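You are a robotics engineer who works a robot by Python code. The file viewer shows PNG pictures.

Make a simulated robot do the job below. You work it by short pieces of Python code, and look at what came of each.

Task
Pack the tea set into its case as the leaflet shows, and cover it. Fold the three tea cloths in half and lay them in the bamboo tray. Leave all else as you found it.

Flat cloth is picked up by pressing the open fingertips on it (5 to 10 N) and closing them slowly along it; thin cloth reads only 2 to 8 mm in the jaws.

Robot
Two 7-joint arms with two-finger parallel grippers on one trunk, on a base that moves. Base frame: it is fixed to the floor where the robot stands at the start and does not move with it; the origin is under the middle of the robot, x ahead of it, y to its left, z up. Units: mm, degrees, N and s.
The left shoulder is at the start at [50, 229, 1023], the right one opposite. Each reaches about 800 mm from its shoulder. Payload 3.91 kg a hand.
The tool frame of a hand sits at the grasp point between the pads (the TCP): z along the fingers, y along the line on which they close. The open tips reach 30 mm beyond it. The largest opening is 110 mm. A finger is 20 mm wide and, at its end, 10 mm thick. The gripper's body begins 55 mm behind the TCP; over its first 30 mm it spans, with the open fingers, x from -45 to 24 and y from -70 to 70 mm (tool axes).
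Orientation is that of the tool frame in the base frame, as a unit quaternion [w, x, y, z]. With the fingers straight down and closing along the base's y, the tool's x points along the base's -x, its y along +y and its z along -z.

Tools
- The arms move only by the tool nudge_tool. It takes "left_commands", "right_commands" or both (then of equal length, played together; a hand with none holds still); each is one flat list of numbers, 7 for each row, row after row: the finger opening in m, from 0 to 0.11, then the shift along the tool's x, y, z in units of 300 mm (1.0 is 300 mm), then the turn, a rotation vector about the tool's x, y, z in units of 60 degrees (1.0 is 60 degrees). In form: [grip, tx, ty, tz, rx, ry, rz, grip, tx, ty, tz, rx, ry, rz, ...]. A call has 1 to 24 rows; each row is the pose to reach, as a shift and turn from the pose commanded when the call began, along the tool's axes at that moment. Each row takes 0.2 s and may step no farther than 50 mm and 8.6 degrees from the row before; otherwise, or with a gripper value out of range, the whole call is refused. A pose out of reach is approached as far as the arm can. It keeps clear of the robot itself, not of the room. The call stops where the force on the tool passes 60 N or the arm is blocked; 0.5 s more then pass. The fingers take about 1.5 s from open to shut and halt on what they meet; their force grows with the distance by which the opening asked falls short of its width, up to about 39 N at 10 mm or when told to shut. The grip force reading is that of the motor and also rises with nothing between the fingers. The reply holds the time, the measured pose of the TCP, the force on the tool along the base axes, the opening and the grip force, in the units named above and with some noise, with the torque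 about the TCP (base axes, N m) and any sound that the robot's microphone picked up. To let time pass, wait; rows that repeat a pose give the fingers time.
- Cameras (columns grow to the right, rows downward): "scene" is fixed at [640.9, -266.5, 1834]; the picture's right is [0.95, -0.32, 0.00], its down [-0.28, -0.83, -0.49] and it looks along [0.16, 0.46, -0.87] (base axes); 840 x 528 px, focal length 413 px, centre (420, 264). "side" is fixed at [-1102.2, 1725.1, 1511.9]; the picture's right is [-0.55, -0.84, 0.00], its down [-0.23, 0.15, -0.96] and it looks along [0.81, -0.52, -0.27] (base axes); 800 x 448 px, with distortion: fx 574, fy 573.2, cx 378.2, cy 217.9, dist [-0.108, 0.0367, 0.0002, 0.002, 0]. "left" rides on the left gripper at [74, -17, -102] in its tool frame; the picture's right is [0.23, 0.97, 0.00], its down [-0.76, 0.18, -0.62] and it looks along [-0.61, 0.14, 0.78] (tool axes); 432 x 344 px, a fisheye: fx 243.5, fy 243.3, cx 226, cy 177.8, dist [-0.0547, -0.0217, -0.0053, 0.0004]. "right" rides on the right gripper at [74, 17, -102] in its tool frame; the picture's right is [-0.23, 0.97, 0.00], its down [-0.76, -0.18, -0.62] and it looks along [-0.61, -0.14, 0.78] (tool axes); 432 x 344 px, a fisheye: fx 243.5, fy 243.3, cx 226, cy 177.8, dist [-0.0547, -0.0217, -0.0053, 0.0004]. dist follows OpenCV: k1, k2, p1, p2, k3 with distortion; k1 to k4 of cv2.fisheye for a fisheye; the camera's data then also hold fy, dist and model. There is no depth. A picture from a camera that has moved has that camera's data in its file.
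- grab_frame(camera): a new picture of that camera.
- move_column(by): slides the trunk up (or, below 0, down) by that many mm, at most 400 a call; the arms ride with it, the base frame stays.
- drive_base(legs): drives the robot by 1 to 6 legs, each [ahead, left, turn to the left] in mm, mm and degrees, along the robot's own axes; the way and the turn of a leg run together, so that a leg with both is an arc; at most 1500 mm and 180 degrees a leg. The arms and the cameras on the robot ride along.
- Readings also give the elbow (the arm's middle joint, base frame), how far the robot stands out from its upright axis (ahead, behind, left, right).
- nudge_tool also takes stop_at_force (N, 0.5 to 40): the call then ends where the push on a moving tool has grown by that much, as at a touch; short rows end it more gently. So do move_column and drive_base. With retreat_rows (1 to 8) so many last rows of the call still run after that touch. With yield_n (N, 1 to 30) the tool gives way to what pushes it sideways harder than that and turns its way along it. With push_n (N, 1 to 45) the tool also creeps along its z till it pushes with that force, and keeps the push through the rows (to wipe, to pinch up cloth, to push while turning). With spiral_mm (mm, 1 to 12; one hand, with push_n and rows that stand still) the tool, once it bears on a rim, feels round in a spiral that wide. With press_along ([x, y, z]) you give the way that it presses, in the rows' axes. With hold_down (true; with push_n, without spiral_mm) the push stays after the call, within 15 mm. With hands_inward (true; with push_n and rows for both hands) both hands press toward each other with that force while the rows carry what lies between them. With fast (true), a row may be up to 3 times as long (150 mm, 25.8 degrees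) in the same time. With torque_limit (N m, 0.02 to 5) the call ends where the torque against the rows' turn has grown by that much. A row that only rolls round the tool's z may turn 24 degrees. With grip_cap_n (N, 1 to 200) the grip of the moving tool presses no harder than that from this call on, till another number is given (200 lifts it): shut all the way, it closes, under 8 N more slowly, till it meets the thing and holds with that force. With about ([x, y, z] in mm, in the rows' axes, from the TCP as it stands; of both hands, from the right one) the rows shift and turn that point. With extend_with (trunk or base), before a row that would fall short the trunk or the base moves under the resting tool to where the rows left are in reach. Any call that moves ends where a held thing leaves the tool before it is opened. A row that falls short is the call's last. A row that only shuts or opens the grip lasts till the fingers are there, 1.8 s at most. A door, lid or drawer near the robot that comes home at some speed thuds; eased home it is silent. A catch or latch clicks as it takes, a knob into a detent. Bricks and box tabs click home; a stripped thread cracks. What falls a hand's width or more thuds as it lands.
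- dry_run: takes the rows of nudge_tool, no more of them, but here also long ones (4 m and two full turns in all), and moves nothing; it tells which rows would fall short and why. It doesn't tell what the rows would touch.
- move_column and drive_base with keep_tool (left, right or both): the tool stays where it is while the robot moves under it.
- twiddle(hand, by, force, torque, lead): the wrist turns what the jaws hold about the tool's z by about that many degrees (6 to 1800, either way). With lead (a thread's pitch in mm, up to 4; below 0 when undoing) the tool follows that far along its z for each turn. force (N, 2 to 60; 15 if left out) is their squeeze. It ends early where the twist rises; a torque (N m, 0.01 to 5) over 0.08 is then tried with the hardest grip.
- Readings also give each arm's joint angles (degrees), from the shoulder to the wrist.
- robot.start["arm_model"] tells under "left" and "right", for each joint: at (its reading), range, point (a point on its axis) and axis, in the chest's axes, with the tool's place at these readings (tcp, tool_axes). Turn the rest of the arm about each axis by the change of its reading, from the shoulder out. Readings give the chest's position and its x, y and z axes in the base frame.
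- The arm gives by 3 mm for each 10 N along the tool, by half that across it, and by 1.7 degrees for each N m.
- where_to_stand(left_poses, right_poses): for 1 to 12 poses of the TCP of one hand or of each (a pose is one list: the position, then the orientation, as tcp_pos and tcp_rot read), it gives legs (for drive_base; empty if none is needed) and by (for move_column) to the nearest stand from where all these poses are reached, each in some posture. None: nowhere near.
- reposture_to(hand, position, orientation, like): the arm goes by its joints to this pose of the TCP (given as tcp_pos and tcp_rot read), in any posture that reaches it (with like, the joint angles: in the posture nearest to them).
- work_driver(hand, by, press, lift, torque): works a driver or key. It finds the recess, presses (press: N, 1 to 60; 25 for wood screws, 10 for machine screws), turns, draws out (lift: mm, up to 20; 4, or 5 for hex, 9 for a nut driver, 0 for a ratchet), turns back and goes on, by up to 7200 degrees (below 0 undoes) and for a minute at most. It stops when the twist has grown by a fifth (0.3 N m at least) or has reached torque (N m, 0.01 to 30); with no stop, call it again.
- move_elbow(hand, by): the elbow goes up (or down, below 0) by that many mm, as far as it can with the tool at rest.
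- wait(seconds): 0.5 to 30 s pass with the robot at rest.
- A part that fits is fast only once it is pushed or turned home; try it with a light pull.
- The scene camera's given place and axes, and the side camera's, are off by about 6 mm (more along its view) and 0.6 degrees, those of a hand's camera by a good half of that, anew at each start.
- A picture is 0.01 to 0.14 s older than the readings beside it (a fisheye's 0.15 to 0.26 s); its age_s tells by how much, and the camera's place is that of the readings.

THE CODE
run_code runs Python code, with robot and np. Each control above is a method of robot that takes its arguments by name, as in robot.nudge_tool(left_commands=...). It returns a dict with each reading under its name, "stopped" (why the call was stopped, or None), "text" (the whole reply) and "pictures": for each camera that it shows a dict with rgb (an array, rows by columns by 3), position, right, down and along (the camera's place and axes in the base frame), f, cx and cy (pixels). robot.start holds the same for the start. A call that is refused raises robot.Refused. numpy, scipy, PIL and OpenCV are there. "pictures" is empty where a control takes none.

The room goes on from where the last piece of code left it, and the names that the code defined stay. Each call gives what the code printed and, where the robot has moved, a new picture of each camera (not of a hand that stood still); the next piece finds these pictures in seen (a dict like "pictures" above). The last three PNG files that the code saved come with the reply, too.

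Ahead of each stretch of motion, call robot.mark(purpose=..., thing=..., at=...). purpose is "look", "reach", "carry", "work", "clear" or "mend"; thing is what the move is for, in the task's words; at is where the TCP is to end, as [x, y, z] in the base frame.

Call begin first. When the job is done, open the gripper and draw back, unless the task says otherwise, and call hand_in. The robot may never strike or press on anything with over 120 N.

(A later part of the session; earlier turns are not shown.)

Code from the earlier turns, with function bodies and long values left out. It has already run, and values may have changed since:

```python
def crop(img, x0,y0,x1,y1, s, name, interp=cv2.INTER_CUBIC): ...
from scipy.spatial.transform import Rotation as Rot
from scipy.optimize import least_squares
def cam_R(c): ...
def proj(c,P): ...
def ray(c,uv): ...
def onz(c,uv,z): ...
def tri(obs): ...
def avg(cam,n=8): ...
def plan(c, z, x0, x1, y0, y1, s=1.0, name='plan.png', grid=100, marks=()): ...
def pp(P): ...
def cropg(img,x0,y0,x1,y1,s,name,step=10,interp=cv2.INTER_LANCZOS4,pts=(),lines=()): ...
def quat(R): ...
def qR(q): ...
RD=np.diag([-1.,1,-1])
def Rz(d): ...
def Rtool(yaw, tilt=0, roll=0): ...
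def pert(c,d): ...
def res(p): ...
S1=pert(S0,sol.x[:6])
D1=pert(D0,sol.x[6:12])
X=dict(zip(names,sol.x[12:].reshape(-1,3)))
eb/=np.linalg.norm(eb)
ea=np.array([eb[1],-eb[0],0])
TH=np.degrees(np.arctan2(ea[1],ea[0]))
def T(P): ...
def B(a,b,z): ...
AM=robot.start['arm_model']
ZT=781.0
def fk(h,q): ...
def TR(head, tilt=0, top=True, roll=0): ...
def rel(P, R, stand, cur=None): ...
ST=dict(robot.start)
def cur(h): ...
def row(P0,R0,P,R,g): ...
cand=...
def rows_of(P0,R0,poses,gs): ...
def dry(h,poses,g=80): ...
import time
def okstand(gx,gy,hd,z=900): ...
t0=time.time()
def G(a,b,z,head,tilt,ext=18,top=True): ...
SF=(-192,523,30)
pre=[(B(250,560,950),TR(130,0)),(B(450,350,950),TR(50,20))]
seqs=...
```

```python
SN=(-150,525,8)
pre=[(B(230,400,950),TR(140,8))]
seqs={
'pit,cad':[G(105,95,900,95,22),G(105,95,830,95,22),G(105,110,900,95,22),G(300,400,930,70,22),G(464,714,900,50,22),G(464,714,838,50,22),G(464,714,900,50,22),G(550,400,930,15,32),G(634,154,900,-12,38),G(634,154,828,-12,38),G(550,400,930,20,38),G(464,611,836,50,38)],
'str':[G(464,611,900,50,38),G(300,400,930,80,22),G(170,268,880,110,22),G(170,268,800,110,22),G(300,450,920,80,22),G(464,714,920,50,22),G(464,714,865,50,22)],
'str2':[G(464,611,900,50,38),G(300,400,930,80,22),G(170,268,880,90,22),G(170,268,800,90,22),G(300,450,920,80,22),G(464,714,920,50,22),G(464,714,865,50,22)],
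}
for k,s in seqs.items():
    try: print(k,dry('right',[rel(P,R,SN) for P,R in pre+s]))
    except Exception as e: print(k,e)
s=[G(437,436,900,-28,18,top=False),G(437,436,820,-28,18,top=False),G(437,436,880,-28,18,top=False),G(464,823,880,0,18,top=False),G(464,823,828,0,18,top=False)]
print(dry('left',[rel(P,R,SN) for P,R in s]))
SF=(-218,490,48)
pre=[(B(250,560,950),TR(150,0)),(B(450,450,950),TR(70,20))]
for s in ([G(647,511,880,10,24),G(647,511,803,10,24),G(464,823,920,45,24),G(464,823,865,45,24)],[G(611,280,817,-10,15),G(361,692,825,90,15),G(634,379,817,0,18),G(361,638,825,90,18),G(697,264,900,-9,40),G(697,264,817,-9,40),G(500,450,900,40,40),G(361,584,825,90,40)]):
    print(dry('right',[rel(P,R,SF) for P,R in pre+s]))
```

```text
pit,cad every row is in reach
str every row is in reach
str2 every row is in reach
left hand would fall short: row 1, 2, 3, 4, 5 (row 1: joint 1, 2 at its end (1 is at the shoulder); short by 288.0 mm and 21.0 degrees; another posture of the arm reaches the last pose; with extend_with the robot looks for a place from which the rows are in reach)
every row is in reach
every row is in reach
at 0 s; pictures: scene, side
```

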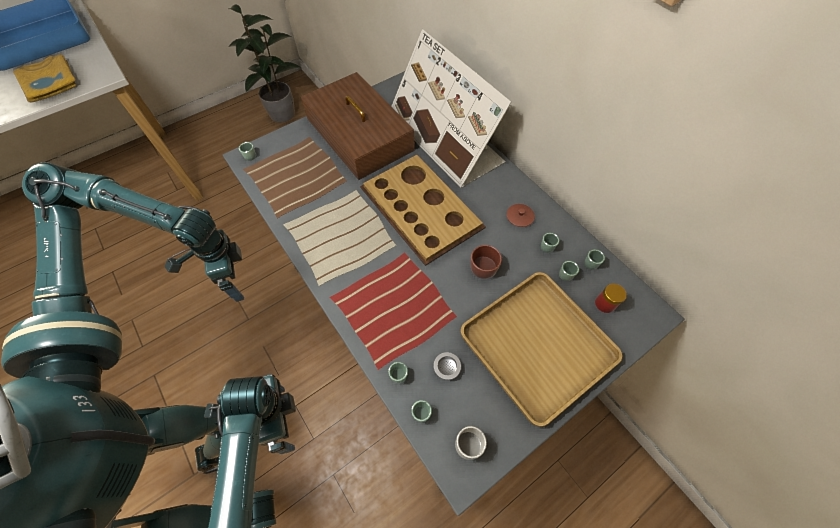

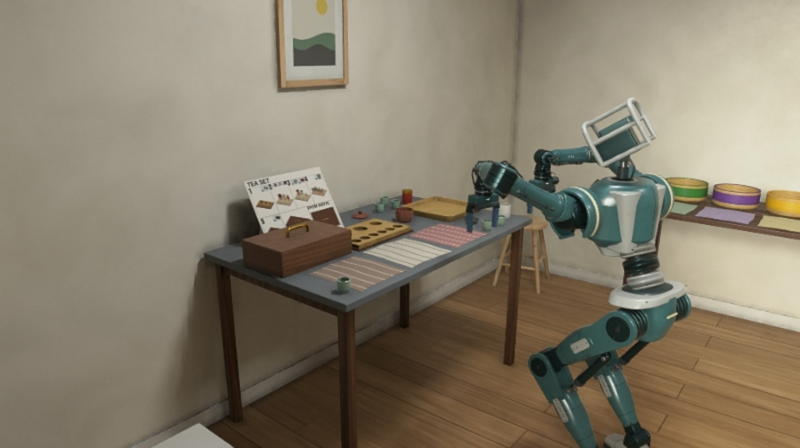

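```python
def ik(h,P,R,q0,elz=None):
    lo,hi=np.array(AM[h]['range']).T
    def f(q):
        p,r,pts=fk(h,q)
        e=list(p-P)+list(np.degrees(Rot.from_matrix(r.T@R).as_rotvec())*5)+list((q-np.array(q0))*0.01)
        if elz is not None: e.append((pts[3][2]-elz)*0.05)
        return e
    s=least_squares(f,np.clip(q0,lo+1,hi-1),bounds=(lo,hi)); return s.x,np.linalg.norm(s.fun[:6])
def tochest(P,R,stand,cz=1023):
    p,r=rel(P,R,stand); return p-np.array([0,0,cz]),r
def fromchest(p,stand,cz=1023):
    a,b,phi=stand; return T(B(a,b,cz)+Rz(TH+phi)@p)
qL0=np.array(AM['left']['at'])
for tgt in (G(395,460,915,-28,18,top=False),G(330,500,930,-28,18,top=False)):
  for elz in (40,80):
    p,r=tochest(*tgt,SN); q,e=ik('left',p,r,[100,10,-80,60,100,-70,0],elz); print(q,e)
    for s in np.linspace(0,1,9):
        pp_,rr,pts=fk('left',qL0+(q-qL0)*s); print('  ',s,fromchest(pp_,SN),'elbow',fromchest(pts[3],SN),'z',np.round(rr[:,2],2).tolist())
```

```text
[ 97.1  -8.1 -82.3  59.6  83.2 -84.1  32.2] 0.0013400686016902174
   0.0 [163.  902.6 943.5] elbow [-106.6 1034.5 1163.7] z [0.0, -0.0, -1.0]
   0.125 [171.9 967.  932.2] elbow [-151.  1061.1 1091.8] z [0.13, -0.2, -0.97]
   0.25 [192.5 990.  891.3] elbow [-152.4 1068.4 1007.8] z [0.21, -0.39, -0.9]
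   0.375 [238.7 960.5 845.4] elbow [-110.2 1055.7  934.5] z [0.22, -0.55, -0.81]
   0.5 [301.4 881.7 821. ] elbow [ -36.  1023.1  891.3] z [0.15, -0.66, -0.73]
   0.625 [357.3 770.  828.1] elbow [ 49.9 971.7 889. ] z [0.04, -0.69, -0.72]
   0.75 [388.5 649.7 857.6] elbow [124.7 904.  926.5] z [-0.03, -0.6, -0.8]
   0.875 [394.9 543.1 894.1] elbow [169.7 824.1 991.2] z [0.03, -0.42, -0.91]
   1.0 [390.1 462.6 932.1] elbow [ 175.   737.8 1063.4] z [0.25, -0.18, -0.95]
[105.6  -8.  -96.2  59.6  98.1 -75.4  32.1] 0.0010867911332926759
   0.0 [163.  902.6 943.5] elbow [-106.6 1034.5 1163.7] z [0.0, -0.0, -1.0]
   0.125 [171.4 962.2 930.3] elbow [-152.2 1061.  1091.7] z [0.12, -0.23, -0.97]
   0.25 [195.1 976.9 889.8] elbow [-151.6 1068.4 1007.7] z [0.2, -0.45, -0.87]
   0.375 [245.1 937.3 848.8] elbow [-105.1 1055.9  936.6] z [0.2, -0.63, -0.75]
   0.5 [307.5 849.2 832.2] elbow [ -26.5 1023.4  899.5] z [0.12, -0.74, -0.66]
   0.625 [356.9 732.8 844.7] elbow [ 61.3 972.  906.6] z [-0.01, -0.75, -0.66]
   0.75 [379.6 615.9 871.9] elbow [133.5 904.  954.4] z [-0.08, -0.65, -0.76]
   0.875 [384.3 522.6 899.7] elbow [ 171.4  823.8 1027.2] z [-0.01, -0.44, -0.9]
   1.0 [390.1 462.6 932.1] elbow [ 167.1  737.3 1102.8] z [0.25, -0.18, -0.95]
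[ 96.8   4.4 -79.   84.9  83.  -89.3  44.5] 0.0021458400292802917
   0.0 [163.  902.6 943.5] elbow [-106.6 1034.5 1163.7] z [0.0, -0.0, -1.0]
   0.125 [163.3 953.5 933.2] elbow [-150.2 1059.1 1100.2] z [0.1, -0.16, -0.98]
   0.25 [177.  966.6 902.3] elbow [-155.7 1068.5 1024.8] z [0.17, -0.33, -0.93]
   0.375 [212.8 937.5 870.6] elbow [-121.8 1062.   956.7] z [0.18, -0.48, -0.86]
   0.5 [262.2 870.3 857. ] elbow [ -57.  1039.4  913.2] z [0.13, -0.59, -0.8]
   0.625 [306.8 776.5 867.9] elbow [  22.6 1000.8  905.2] z [0.06, -0.62, -0.78]
   0.75 [331.4 673.  895.2] elbow [ 97.9 947.3 934. ] z [0.01, -0.55, -0.83]
   0.875 [333.9 577.3 924.5] elbow [151.4 881.2 991.7] z [0.07, -0.39, -0.92]
   1.0 [325.1 502.6 947.1] elbow [ 172.   805.9 1063.3] z [0.25, -0.18, -0.95]
[104.9   5.3 -88.8  84.9  91.9 -80.9  44.8] 0.0021610108848847997
   0.0 [163.  902.6 943.5] elbow [-106.6 1034.5 1163.7] z [0.0, -0.0, -1.0]
   0.125 [164.1 950.6 933.5] elbow [-151.4 1058.9 1100.7] z [0.11, -0.18, -0.98]
   0.25 [180.6 959.1 904.3] elbow [-155.9 1068.5 1025.8] z [0.18, -0.37, -0.91]
   0.375 [219.6 924.  876.8] elbow [-118.9 1062.6  959.8] z [0.19, -0.54, -0.82]
   0.5 [269.5 850.7 869.3] elbow [ -50.7 1040.8  921.5] z [0.14, -0.65, -0.75]
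   0.625 [310.3 752.9 884.7] elbow [  30.6 1002.9  921.4] z [0.05, -0.67, -0.74]
   0.75 [328.6 649.9 910.9] elbow [104.1 950.  959.6] z [-0.0, -0.59, -0.81]
   0.875 [328.  561.9 932.9] elbow [ 151.8  884.2 1025.9] z [0.05, -0.42, -0.91]
   1.0 [325.1 502.6 947.1] elbow [ 163.6  809.1 1103.1] z [0.25, -0.18, -0.95]
at 0 s; pictures: none, as the robot has not moved
```

```python
FLIP=np.diag([-1.,-1,1])
CFG={'right':dict(top=True,ext=18),'left':dict(top=False,ext=18)}
GRIP={'left':110.,'right':110.}
def s2pose(h,s):
    R=TR(s[3],s[4],CFG[h]['top'],s[5]); return B(s[0],s[1],s[2])-CFG[h]['ext']*R[:,2],R
def pose2s(h,P,R,near=None):
    M=R@(RD@FLIP if CFG[h]['top'] else RD).T
    yaw,pit,rol=Rot.from_matrix(M).as_euler('ZYX',degrees=True); hd=yaw-TH
    if near is not None: hd=near+(hd-near+180)%360-180
    g=T(P+CFG[h]['ext']*R[:,2]); return np.array([g[0],g[1],g[2],hd,-pit,rol,GRIP[h]])
def now(h,near=40): return pose2s(h,*cur(h),near)
def W(a,b,z,head,tilt,g,roll=0): return np.array([a,b,z,head,tilt,roll,g],float)
def dense(S,blend):
    S=[np.array(s,float) for s in S]; out=[S[0]]
    ln=lambda u,v:max(np.linalg.norm((u-v)[:3]),np.abs((u-v)[3:6]).max()*3,1e-6)
    for i in range(1,len(S)):
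        if i<len(S)-1:
            f0=min(0.5 if i>1 else 0.7,blend/ln(S[i],S[i-1])); f1=min(0.5 if i<len(S)-2 else 0.7,blend/ln(S[i],S[i+1]))
            A=S[i]+(S[i-1]-S[i])*f0; C=S[i]+(S[i+1]-S[i])*f1
            p=out[-1]; out+=[p+(A-p)*t for t in np.linspace(0,1,30)[1:]]
            out+=[(1-t)**2*A+2*t*(1-t)*S[i]+t*t*C for t in np.linspace(0,1,30)[1:]]
        else:
            p=out[-1]; out+=[p+(S[i]-p)*t for t in np.linspace(0,1,30)[1:]]
    return np.array(out)
def cost(h,D,v,w):
    ps=[s2pose(h,s) for s in D]
    c=[max(np.linalg.norm(ps[i+1][0]-ps[i][0])/v,np.degrees(Rot.from_matrix(ps[i][1].T@ps[i+1][1]).magnitude())/w,1e-6) for i in range(len(D)-1)]
    return np.r_[0,np.cumsum(c)]
def profile(N):
    v=np.minimum(np.minimum((np.arange(N)+1)/2.2,(N-np.arange(N))/2.6),1.0); return np.cumsum(v)
def build(v=46,w=8.0,blend=60,hold=0,nmin=1,**hands):
    Ds={h:dense([now(h,wp[0][3])]+list(wp),blend) for h,wp in hands.items()}
    Cs={h:cost(h,D,v,w) for h,D in Ds.items()}
    need=max(c[-1] for c in Cs.values()); N=nmin
    while profile(N)[-1]<need: N+=1
    u=profile(N)/profile(N)[-1]; out={}
    for h,D in Ds.items():
        S=np.array([np.interp(u*Cs[h][-1],Cs[h],D[:,k]) for k in range(7)]).T
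        S=np.vstack([S]+[S[-1:]]*hold)
        out[h]=(S,rows_of(*cur(h),[s2pose(h,s) for s in S],np.clip(S[:,6],0,110)))
    return out
LOG=[]
def upd(r):
    global ST
    ST.update({k:v for k,v in r.items() if k!='pictures'}); LOG.append(r); return r
def show(r,hs):
    for h in hs:
        print(h,'G',now(h)[:6],'F',r.get(h+'_wrist_force'),'open',r.get(h+'_opening'),'gf',r.get(h+'_grip_force'),'elbow',T(r[h+'_elbow']),'q',r.get(h+'_joint angles'))
    print('t',r.get('clock'),'stopped:',r['stopped'],{k:v for k,v in r.items() if 'sound' in k or 'heard' in k})
def go(v=46,w=8.0,blend=60,hold=0,nmin=1,opts=None,test=False,**hands):
    b=build(v,w,blend,hold,nmin,**hands); cmd={h+'_commands':b[h][1] for h in b}
    n=len(next(iter(b.values()))[0])
    d=robot.dry_run(**cmd)['text'] if n<=24 else 'too many rows'
    if test or 'every row is in reach' not in d:
        print(n,'rows:',d)
        if not test: raise RuntimeError('not run')
        return b
    r=upd(robot.nudge_tool(**cmd,**(opts or {})))
    for h in b: GRIP[h]=float(np.clip(b[h][0][-1][6],0,110))
    show(r,b); return r
def mark(p,thing,at): robot.mark(purpose=p,thing=thing,at=[round(float(x),1) for x in at])
SN=(-150,525,8)
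Pr,Rr=rel(*G(105,100,915,95,22),SN); sR=pose2s('right',Pr,Rr,90); sR[6]=95
print(now('right',150),sR)
mid=(now('right',150)+sR)/2; mid[0]+=50; mid[6]=100
go(right=[mid,sR],blend=200,test=True)
Pl,Rl=rel(*G(345,492,930,-28,18,top=False),SN)
ql,e=ik('left',Pl-np.array([0,0,1023]),Rl,[100,10,-80,60,100,-70,0],80); print(Pl,ql,e)
mark('reach','pitcher',Pr); r=go(right=[mid,sR],blend=200)
print(r['text'])
```

```text
[-188.5  356.4  930.9  163.5   -0.1   -0.3  110. ] [-525.1   20.9  915.    70.    22.     0.    95. ]
14 rows: every row is in reach
[481.1 -98.3 947.1] [104.9   2.8 -89.5  79.8  92.5 -80.3  42.2] 0.0019637108786423095
right G [-525.1   20.8  915.8   69.9   21.9    0. ] F [-0.3, 0.5, -1.9] open 97.1 gf 0.0 elbow [-807.8   55.4  994.2] q [104.6, 120.7, -81.2, 118.7, -62.6, 110.1, -80.1]
t 3.3 stopped: None {}
clock: 3.3
left_tcp_pos: [362.7, 330.2, 944.7]
left_tcp_rot: [0.002, 0.0, 1.0, -0.002]
left_wrist_force: [0.3, -0.1, 0.5]
left_wrist_torque: [0.02, 0.03, -0.01]
left_opening: 110.0
left_grip_force: 0.1
left_joint angles: [-18.0, 118.0, 25.9, 118.7, 116.1, -81.9, 37.5]
left_elbow: [113.9, 499.0, 1165.9]
right_tcp_pos: [193.0, -463.2, 932.5]
right_tcp_rot: [-0.131, 0.713, 0.675, 0.138]
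right_wrist_force: [-0.3, 0.5, -1.9]
right_wrist_torque: [0.03, -0.05, -0.04]
right_opening: 97.1
right_grip_force: 0.0
right_joint angles: [104.6, 120.7, -81.2, 118.7, -62.6, 110.1, -80.1]
right_elbow: [-87.1, -506.0, 994.2]
right joints allow a turn about the tool's z of: [290.0, -90.0]
trunk travel left (down, up): [-243.0, 260.0]
robot x, y, heading: [-4.0, 2.7, -0.0]
stands out: [410.0, 300.0, 570.0, 580.0]
chest position: [0.0, 0.1, 1026.1]
chest axes: [[1.0, 0.0, 0.0], [0.0, 1.0, 0.0001], [0.0, -0.0001, 1.0]]
at 3 s; pictures: scene, right, side
```

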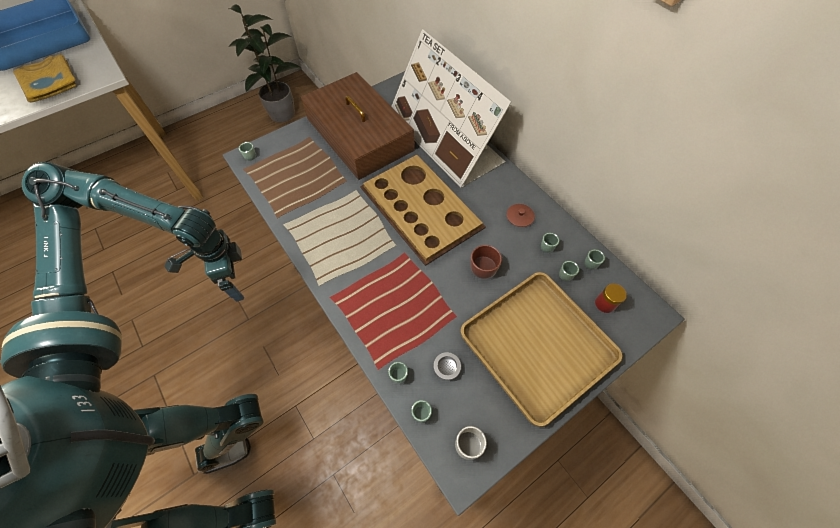

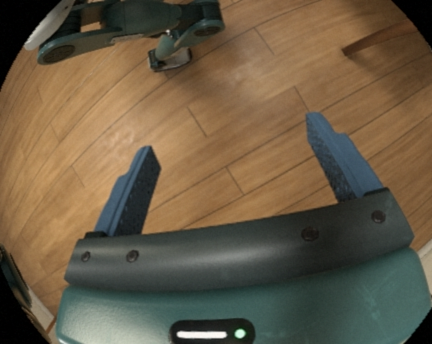

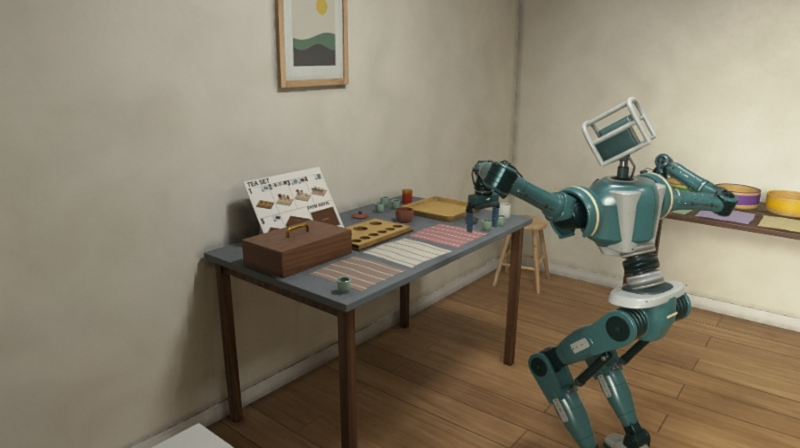

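```python
s=[G(105,95,830,95,22),G(105,110,900,95,22),G(300,400,930,70,22),G(464,714,900,50,22),G(464,714,838,50,22),G(464,714,900,50,22),G(550,400,930,15,32),G(634,154,900,-12,38),G(634,154,828,-12,38),G(550,400,930,20,38),G(464,611,836,50,38)]
print(dry('right',[rel(P,R,SN) for P,R in s]))
mark('reach','teapot',Pl)
r=upd(robot.reposture_to(hand='left',position=[float(x) for x in Pl],orientation=quat(Rl),like=[float(x) for x in ql])); show(r,['left'])
s=[G(437,436,880,-28,18,top=False),G(437,436,820,-28,18,top=False),G(437,436,880,-28,18,top=False),G(464,823,880,0,18,top=False),G(464,823,828,0,18,top=False)]
print(dry('left',[rel(P,R,SN) for P,R in s])); print(r['text'])
```

```text
every row is in reach
left G [-141.8  274.9  929.9  -52.9   17.9    0. ] F [0.0, 1.8, 0.5] open 110.0 gf 0.0 elbow [-177.5  626.1 1108.3] q [105.8, 2.7, -90.8, 79.6, 93.7, -79.4, 42.0]
t 7.8 stopped: None {}
every row is in reach
clock: 7.8
left_tcp_pos: [481.3, -98.3, 947.0]
left_tcp_rot: [0.148, 0.305, 0.94, -0.048]
left_wrist_force: [0.0, 1.8, 0.5]
left_wrist_torque: [-0.24, -0.01, -0.07]
left_opening: 110.0
left_grip_force: 0.0
left_joint angles: [105.8, 2.7, -90.8, 79.6, 93.7, -79.4, 42.0]
left_elbow: [349.1, 223.9, 1108.3]
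right_tcp_pos: [193.1, -462.9, 932.0]
right_tcp_rot: [-0.131, 0.712, 0.676, 0.138]
right_wrist_force: [-0.4, 0.3, -1.7]
right_wrist_torque: [0.05, -0.05, -0.03]
right_opening: 97.1
right_grip_force: 0.1
right_joint angles: [103.6, 120.6, -80.3, 118.7, -62.3, 110.0, -80.1]
right_elbow: [-88.0, -505.9, 994.0]
trunk travel left (down, up): [-243.0, 260.0]
robot x, y, heading: [-4.0, 2.7, -0.0]
stands out: [530.0, 300.0, 300.0, 580.0]
chest position: [0.1, -0.0, 1023.5]
chest axes: [[1.0, 0.0, 0.0001], [0.0, 1.0, 0.0], [-0.0001, 0.0, 1.0]]
at 8 s; pictures: scene, left, side
```

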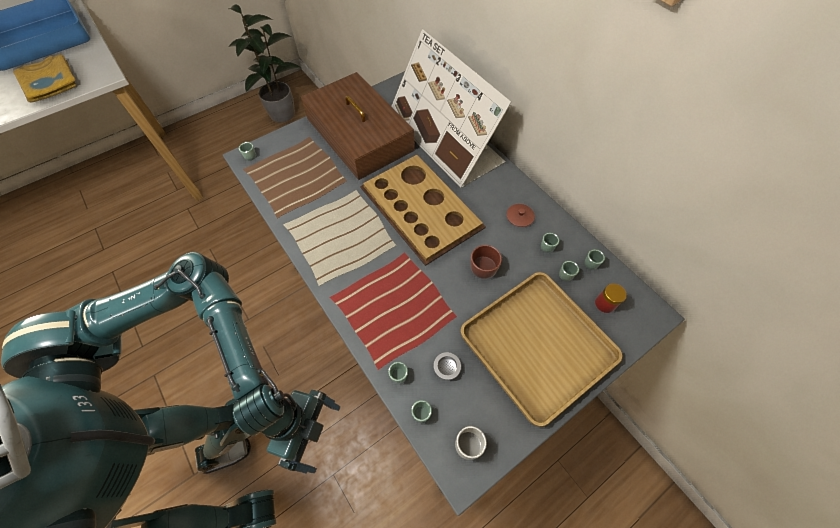

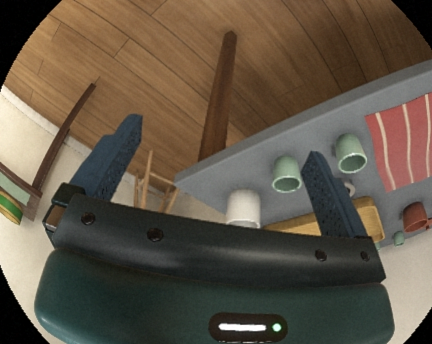

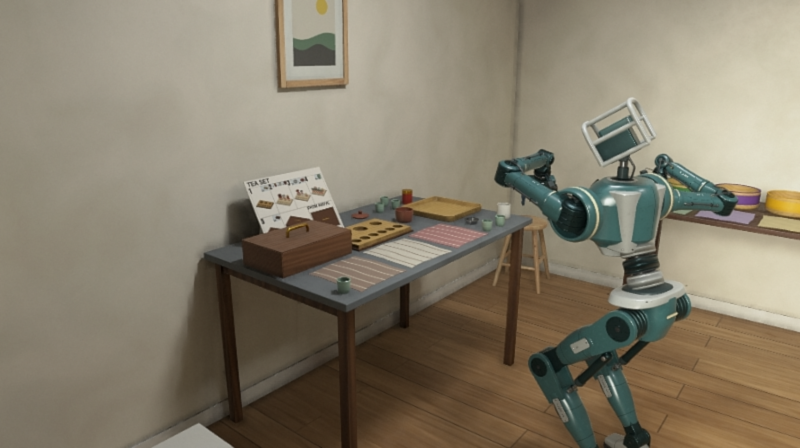

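```python
def fixed(c,ref): 
    c=dict(c); c.update({k:ref[k] for k in ('position','right','down','along')}); return c
Sref=fixed(avg('scene',8),S1); Dref=fixed(avg('side',8),D1)
VIEWS=[]
def look(h,n=4):
    c=avg(h,n); c['hand']=h; c['tcp']=cur(h); VIEWS.append(c); return c
def circ(C,r,n=40,nrm=None):
    t=np.linspace(0,2*np.pi,n+1); return np.array(C)+np.c_[r*np.cos(t),r*np.sin(t),0*t]
c=look('left')
L=[proj(c,circ(X[k],r)) for k,r in dict(cupD=23,cupE=23,pitcher=33,pot=41).items()]+[proj(c,[B(0,b,ZT) for b in range(0,700,20)]),proj(c,[B(a,0,ZT) for a in range(0,300,20)])]
cropg(c['rgb'],150,50,432,260,4,'a.png',step=0,lines=L)
def arc(a,b,phi):
    x,y,hd=ST['robot x, y, heading']; d=Rz(-hd)@(B(a,b,0)-np.array([x,y,0])); th=(TH+phi-hd)
    k=1 if abs(th)<1e-3 else np.radians(th/2)/np.sin(np.radians(th/2)); v=Rz(-th/2)@d*k
    return [float(round(v[0],1)),float(round(v[1],1)),float(round(th,2))]
print(arc(-152,525,8))
print(onz(c,[[175,180.5]],ZT),T(onz(c,[[175,180.5]],ZT)))
```

```text
[429.3, 41.2, 24.98]
[[ 688.3 -306.5  781. ]] [[ -8.   19.8 781. ]]
at 8 s; pictures: a.png
```

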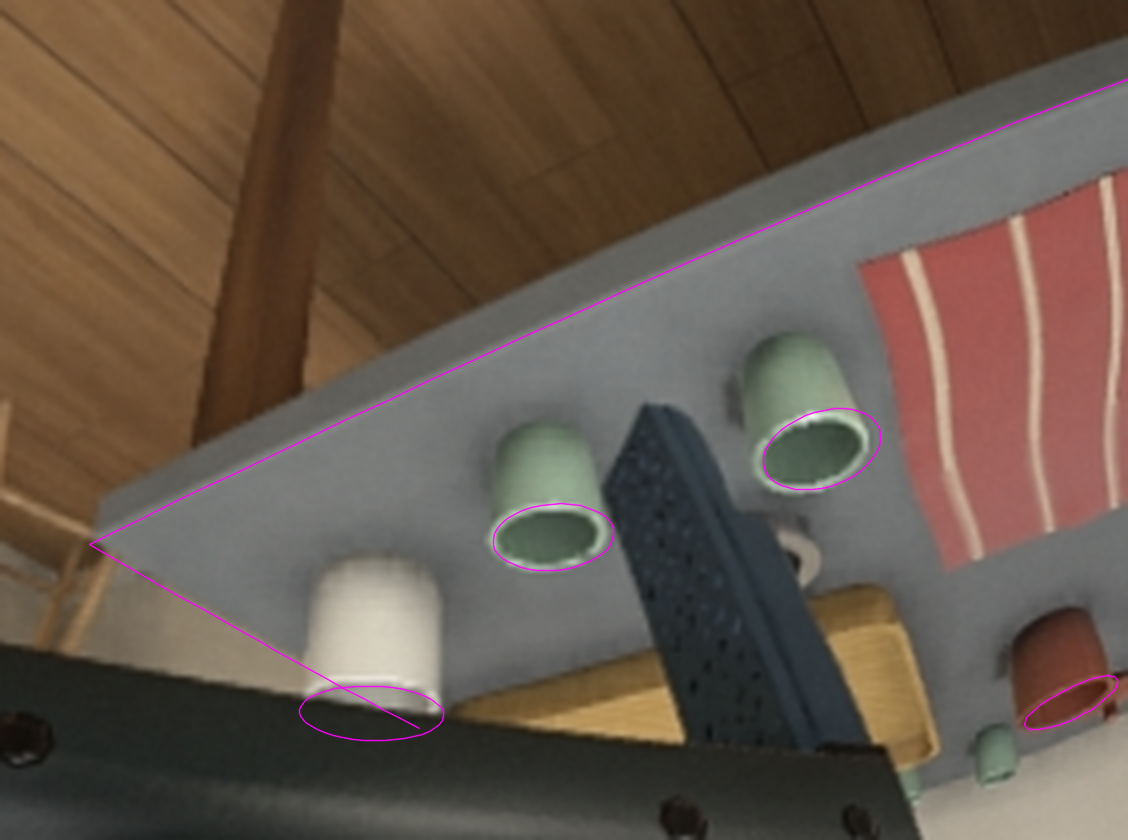

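```python
mark('reach','teapot and pitcher',G(345,492,930,-28,18,top=False)[0])
r=upd(robot.drive_base(legs=[arc(-152,525,8)])); show(r,['left','right'])
x,y,hd=r['robot x, y, heading']; print(T([x,y,0]),hd-TH); print(r['text'])
```

```text
left G [338.6 486.5 929.8 -28.2  17.9  -0.1] F [-0.5, 1.9, 0.3] open 110.0 gf 0.0 elbow [ 159.3  791.  1108.2] q [105.7, 2.8, -90.7, 79.7, 93.7, -79.3, 42.0]
right G [ 96.7  95.5 915.3  94.7  21.9   0.1] F [-0.4, 0.3, -1.8] open 97.1 gf 0.1 elbow [-174.9    8.4  994. ] q [103.6, 120.5, -80.3, 118.6, -62.3, 110.0, -80.1]
t 10.6 stopped: None {}
[-158.3  519.2    0. ] 7.918385353100575
clock: 10.6
left_tcp_pos: [878.0, 242.3, 946.9]
left_tcp_rot: [0.155, 0.097, 0.983, -0.016]
left_wrist_force: [-0.5, 1.9, 0.3]
left_wrist_torque: [-0.26, -0.07, -0.09]
left_opening: 110.0
left_grip_force: 0.0
left_joint angles: [105.7, 2.8, -90.7, 79.7, 93.7, -79.3, 42.0]
left_elbow: [623.0, 480.0, 1108.2]
right_tcp_pos: [768.8, -209.7, 932.0]
right_tcp_rot: [-0.158, 0.551, 0.812, 0.106]
right_wrist_force: [-0.4, 0.3, -1.8]
right_wrist_torque: [0.05, -0.02, -0.01]
right_opening: 97.1
right_grip_force: 0.1
right_joint angles: [103.6, 120.5, -80.3, 118.6, -62.3, 110.0, -80.1]
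right_elbow: [532.0, -366.1, 994.0]
trunk travel left (down, up): [-244.0, 259.0]
robot x, y, heading: [398.6, 127.3, 24.9]
stands out: [530.0, 300.0, 300.0, 580.0]
chest position: [400.0, 130.1, 1023.5]
chest axes: [[0.9081, 0.4187, -0.0001], [-0.4187, 0.9081, 0.0], [0.0001, 0.0, 1.0]]
at 11 s; pictures: scene, right, left, side
```

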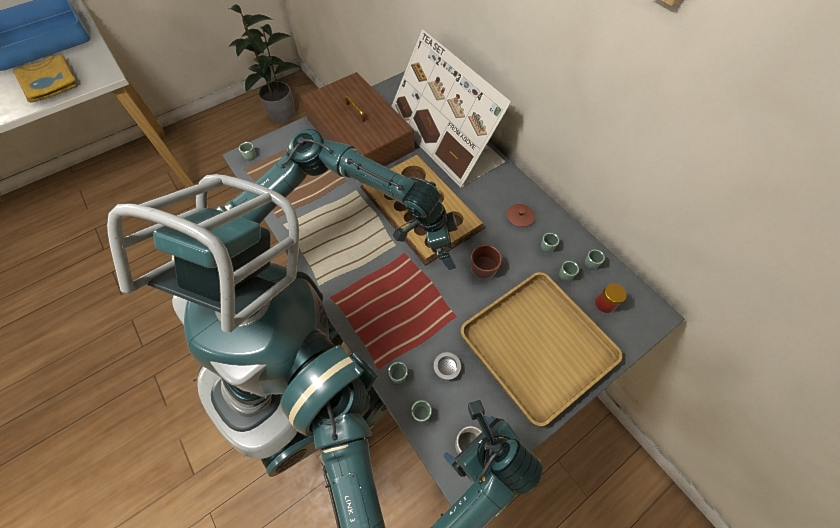

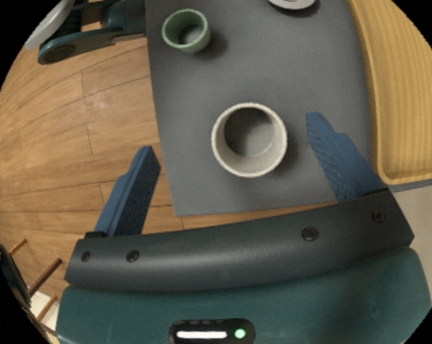

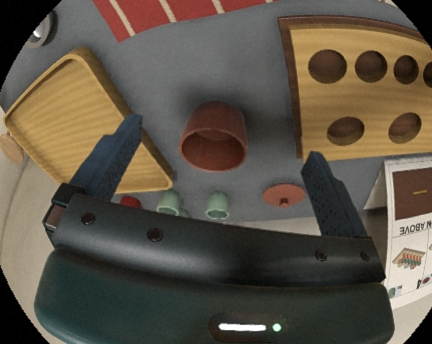

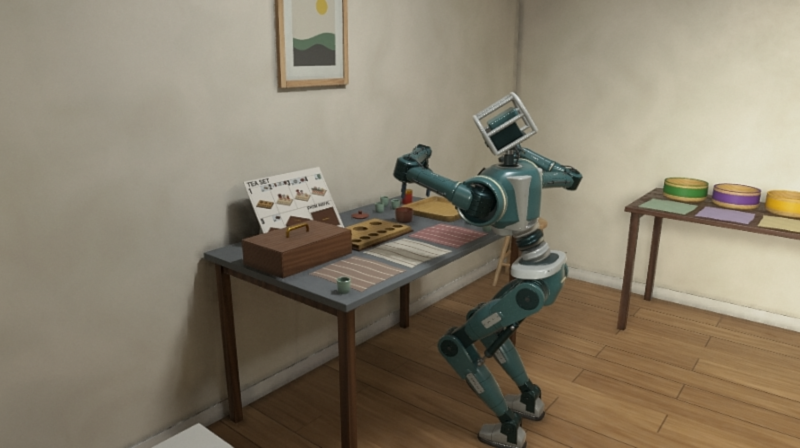

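```python
from scipy.ndimage import map_coordinates, gaussian_filter
def edges(c,P,P_out,rng=4,pol=0,wts=None,sig=0.7):
    # search from points P along image direction to P_out for the strongest edge
    im=gaussian_filter(c['rgb'].astype(float),(sig,sig,0))
    u=proj(c,P); n=proj(c,P_out)-u; n/=np.linalg.norm(n,axis=1)[:,None]
    t=np.arange(-rng,rng+.01,0.2); pts=u[:,None,:]+t[None,:,None]*n[:,None,:]
    v=np.stack([map_coordinates(im[...,k],[pts[...,1],pts[...,0]],order=3,mode='nearest') for k in range(3)],-1)
    g=np.gradient(v,axis=1)*5
    s=np.linalg.norm(g,axis=-1) if pol==0 else pol*(g@np.array(wts or [1,1,1],float))/np.linalg.norm(wts or [1,1,1])
    k=s.argmax(1); ok=(k>0)&(k<len(t)-1)&(u[:,0]>3)&(u[:,0]<c['rgb'].shape[1]-3)&(u[:,1]>3)&(u[:,1]<c['rgb'].shape[0]-3)
    return pts[np.arange(len(u)),k], s.max(1)*ok
def fitc(c,a,b,z,r,free='abr',pol=0,wts=None,arc=(0,360),thr=5,rngs=(6,3,2),mask=None):
    p=dict(a=a,b=b,z=z,r=r); an=np.radians(np.linspace(arc[0],arc[1],72,endpoint=False))
    for rng in rngs:
        d=np.cos(an)[:,None]*ea+np.sin(an)[:,None]*eb; C=B(p['a'],p['b'],p['z'])
        e,s=edges(c,C+d*p['r'],C+d*(p['r']+1),rng,pol,wts); ok=s>thr
        if mask is not None: ok&=mask(e)
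        e=e[ok]
        def f(x):
            q=dict(p); q.update(zip(free,x)); Q=T(onz(c,e,q['z'])); return np.hypot(Q[:,0]-q['a'],Q[:,1]-q['b'])-q['r']
        so=least_squares(f,[p[k] for k in free],loss='cauchy',f_scale=0.5); p.update(zip(free,map(float,so.x)))
    p['n']=int((np.abs(so.fun)<1).sum()); p['mad']=float(np.median(np.abs(so.fun))); p['e']=e
    return p
def pf(n,p): print(n,{k:round(v,2) for k,v in p.items() if k!='e'})
def cl(c,p): return proj(c,circ(B(p['a'],p['b'],p['z']),p['r']))
def fingers(c,h,op=None):
    P,R=c['tcp']; op=op or ST[h+'_opening']; out=[]
    for sg in (1,-1):
        q=[[10,sg*op/2,-30],[10,sg*op/2,30],[-10,sg*op/2,30],[-10,sg*op/2,-30]]
        out.append(proj(c,P+np.array(q)@R.T)); out.append(proj(c,P+np.array([[10,sg*op/2,30],[10,sg*(op/2+10),30],[10,sg*(op/2+10),10]])@R.T))
    return out
cR=look('right'); cL=look('left')
p1=fitc(cR,105,95,851,33,pol=-1); pf('pitcher',p1)
p2=fitc(cR,58,215,825,23,pol=-1); pf('E',p2)
p3=fitc(cL,437,436,838,41,pol=-1,wts=[1,-0.5,-0.5],arc=(-110,60)); pf('pot',p3)
cropg(cR['rgb'],90,0,400,250,4,'a.png',step=0,lines=[cl(cR,p1),cl(cR,p2)]+fingers(cR,'right'))
cropg(cL['rgb'],90,0,432,250,4,'b.png',step=0,lines=[cl(cL,p3),proj(cL,circ(B(p3['a'],p3['b'],ZT),36))]+fingers(cL,'left')+[proj(cL,circ(X[k],r)) for k,r in dict(w6=21.5,w5=21.5,w4=21.5,wcad=27,wpit=32).items()])
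crop(np.ascontiguousarray(cL['rgb'][::-1,::-1]),0,30,70,200,6,'c.png');
```

```text
pitcher {'a': 110.62, 'b': 91.63, 'z': 851, 'r': 32.06, 'n': 72, 'mad': 0.01}
E {'a': 62.28, 'b': 212.25, 'z': 825, 'r': 23.35, 'n': 72, 'mad': 0.02}
pot {'a': 438.22, 'b': 433.78, 'z': 838, 'r': 40.83, 'n': 72, 'mad': 0.25}
at 11 s; pictures: a.png, b.png, c.png
```

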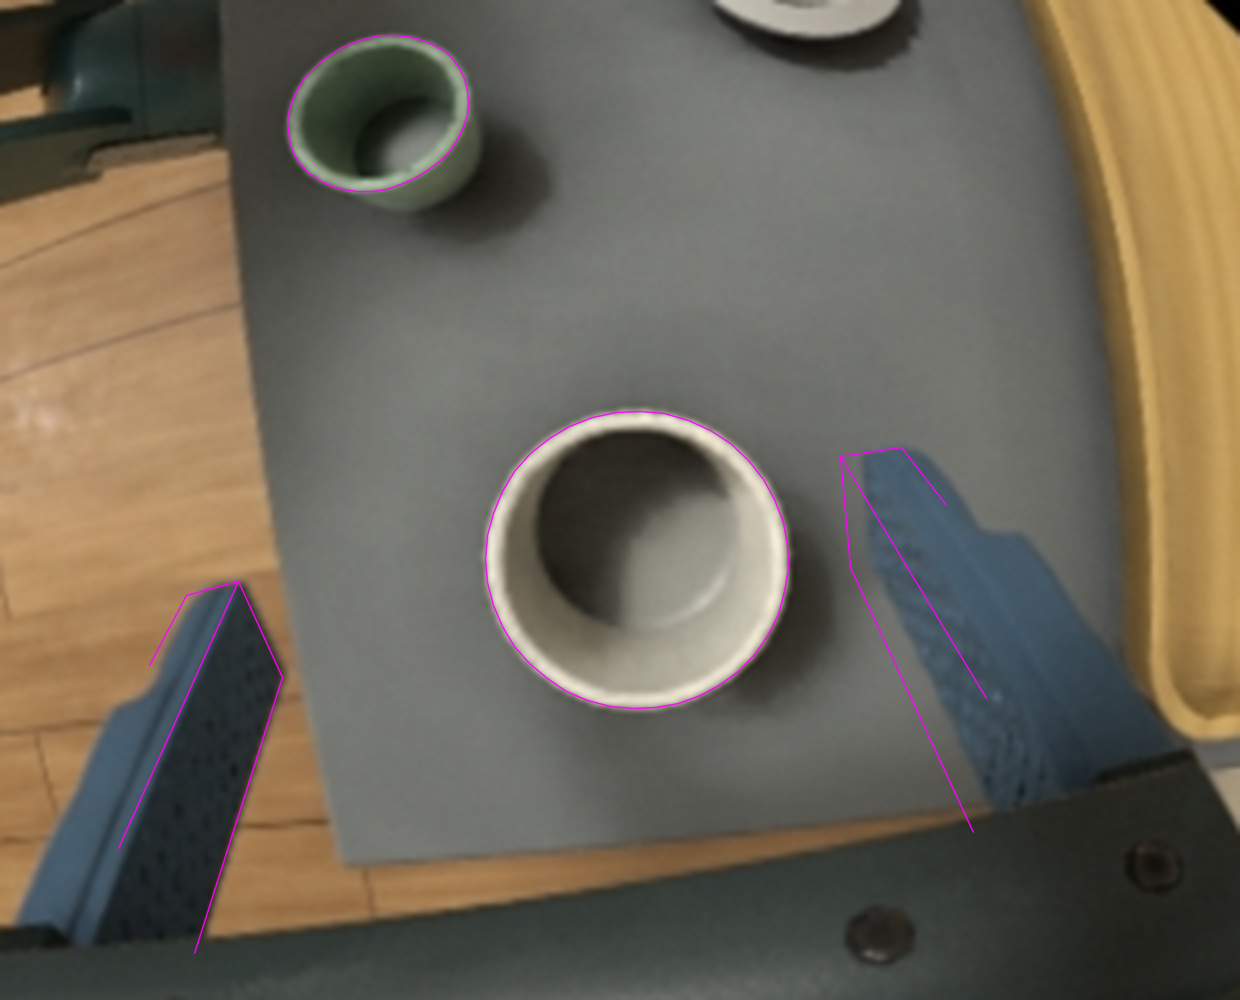

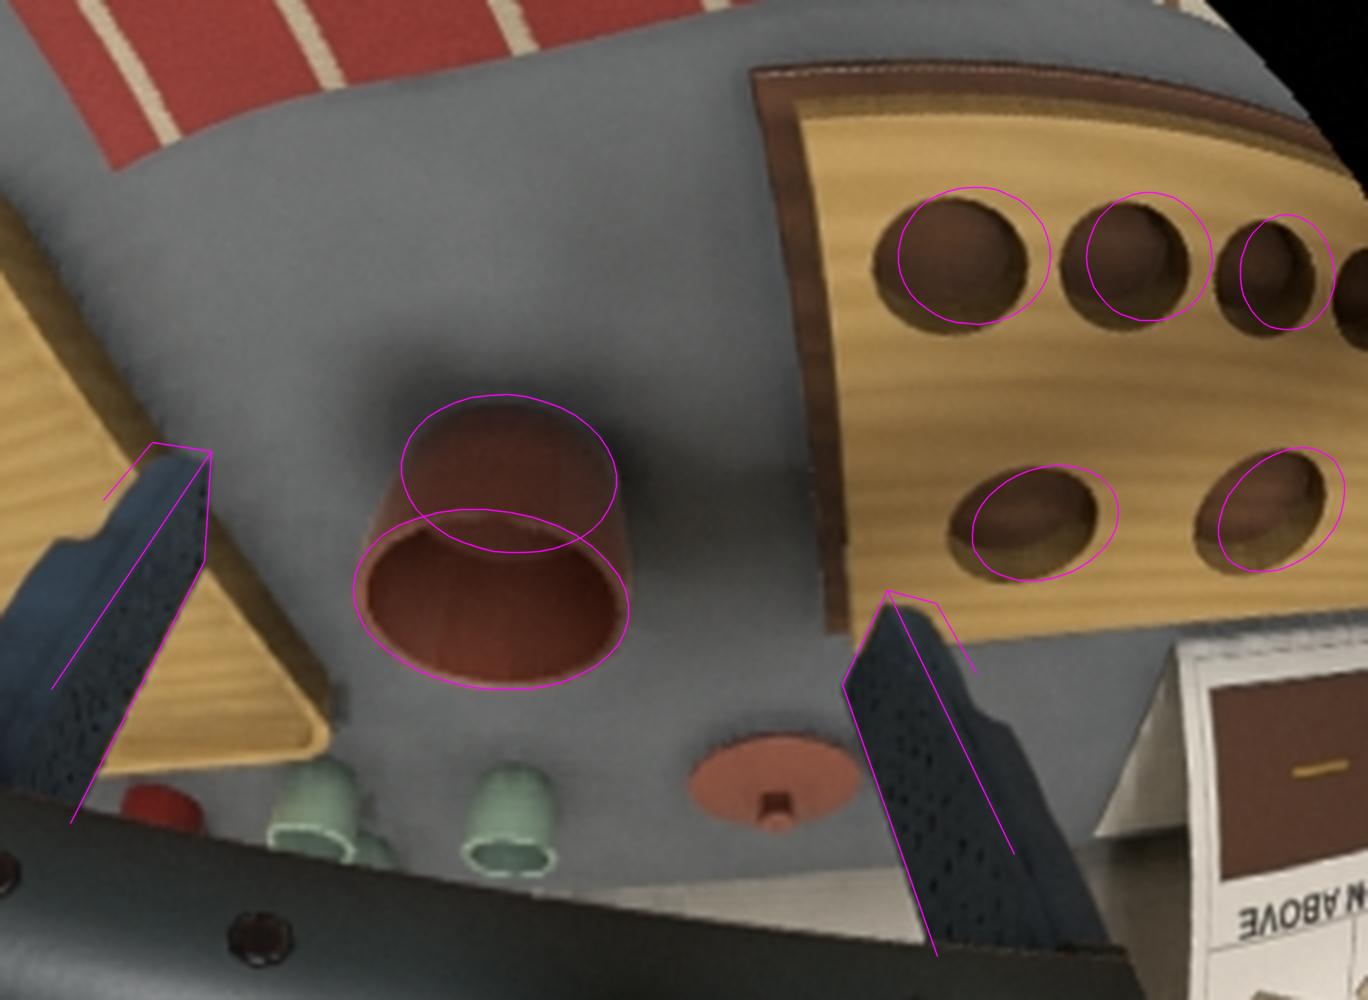

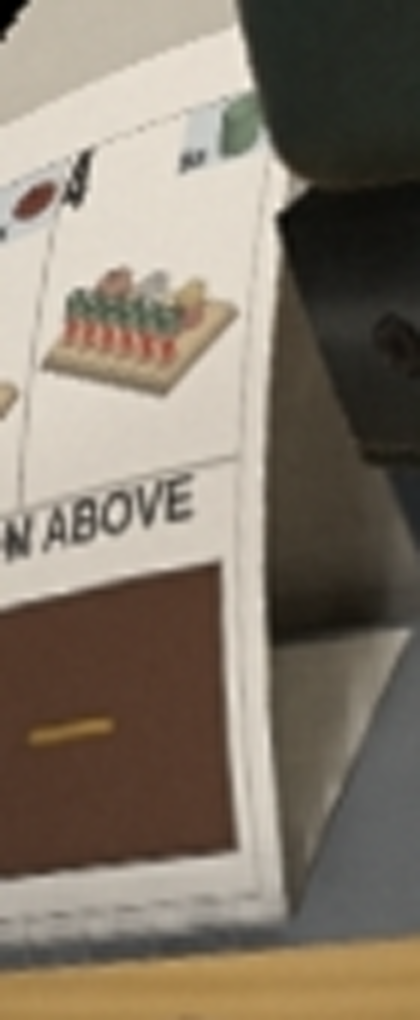

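```python
MNT={'left':np.zeros(6),'right':np.zeros(6)}
def mcam(c,d=None):
    # camera with its mount offset (tool axes) applied
    if 'raw' in c: c=c['raw']
    d=MNT[c['hand']] if d is None else d; R=c['tcp'][1]
    o=pert(c,np.r_[R@d[:3],R@d[3:]]); o['raw']=c; return o
def fin_edges(c,op,d,rng):
    P,R=c['tcp']; m=mcam(c,d); out=[]
    for sg in (1,-1):
        y=sg*op/2
        segs=[([-10,y,26],[-10,y,-12],[0,-sg,0]),([7,y,30],[-7,y,30],[0,-sg,0]),([10,y+sg*1.5,30],[10,y+sg*5,30],[0,0,1])]
        for (A,C,n),k in zip(segs,(20,8,4)):
            q=np.linspace(A,C,k); Pw=P+q@R.T
            u=proj(m,Pw); tg=u[-1]-u[0]; tg/=np.linalg.norm(tg)
            e,s=edges(m,Pw,Pw+np.array(n,float)@R.T,rng,1,[1,0.3,-0.6])
            out.append((np.array(A,float),np.array(C,float),e[s>2]))
    return out
def calib(views):
    d=np.zeros(6)
    for rng in (8,4,2):
        E=[fin_edges(c,op,d,rng) for c,op in views]
        def f(d):
            r=[]
            for (c,op),Es in zip(views,E):
                m=mcam(c,d); P,R=c['tcp']
                for A,C,e in Es:
                    if len(e)==0: continue
                    n=np.cross(P+R@A-m['position'],P+R@C-m['position']); n/=np.linalg.norm(n)
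                    r+=list(ray(m,e)@n*243/1.0)
            return np.r_[r,d[:3]/2.5,d[3:]/0.25]
        so=least_squares(f,d,loss='soft_l1'); d=so.x
    print(np.round(d,2).tolist(),np.median(np.abs(so.fun))); return d
def startview(h):
    c=dict(robot.start['pictures'][h]); c['hand']=h; c['tcp']=(np.array(robot.start[h+'_tcp_pos']),qR(robot.start[h+'_tcp_rot'])); return c
dR=calib([(cR,97.1)]); dR=calib([(startview('right'),110)]);dR=calib([(cR,97.1),(startview('right'),110)])
dL=calib([(startview('left'),110)]); dL=calib([(cL,110),(startview('left'),110),(VIEWS[0],110)])
cropg(cR['rgb'],90,90,400,250,4,'a.png',step=0,lines=fingers(mcam(cR,dR),'right'))
cropg(cL['rgb'],60,90,400,250,4,'b.png',step=0,lines=fingers(mcam(cL,dL),'left'))
c=startview('right');cropg(c['rgb'],90,90,400,250,4,'c.png',step=0,lines=fingers(mcam(c,dR),'right',110));
```

```text
[-2.21, -2.53, 3.57, 0.06, 0.04, -0.07] 0.20332068764956718
[-1.91, -2.54, 3.24, -0.04, 0.06, -0.04] 0.20807971334687775
[-2.07, -2.74, 3.33, -0.04, 0.07, -0.11] 0.19094956832165322
[1.18, 0.27, 0.56, 0.1, 0.06, -0.03] 0.18121080016178726
[1.07, 0.06, 0.43, 0.09, 0.16, -0.1] 0.21214276226501663
at 11 s; pictures: a.png, b.png, c.png
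```

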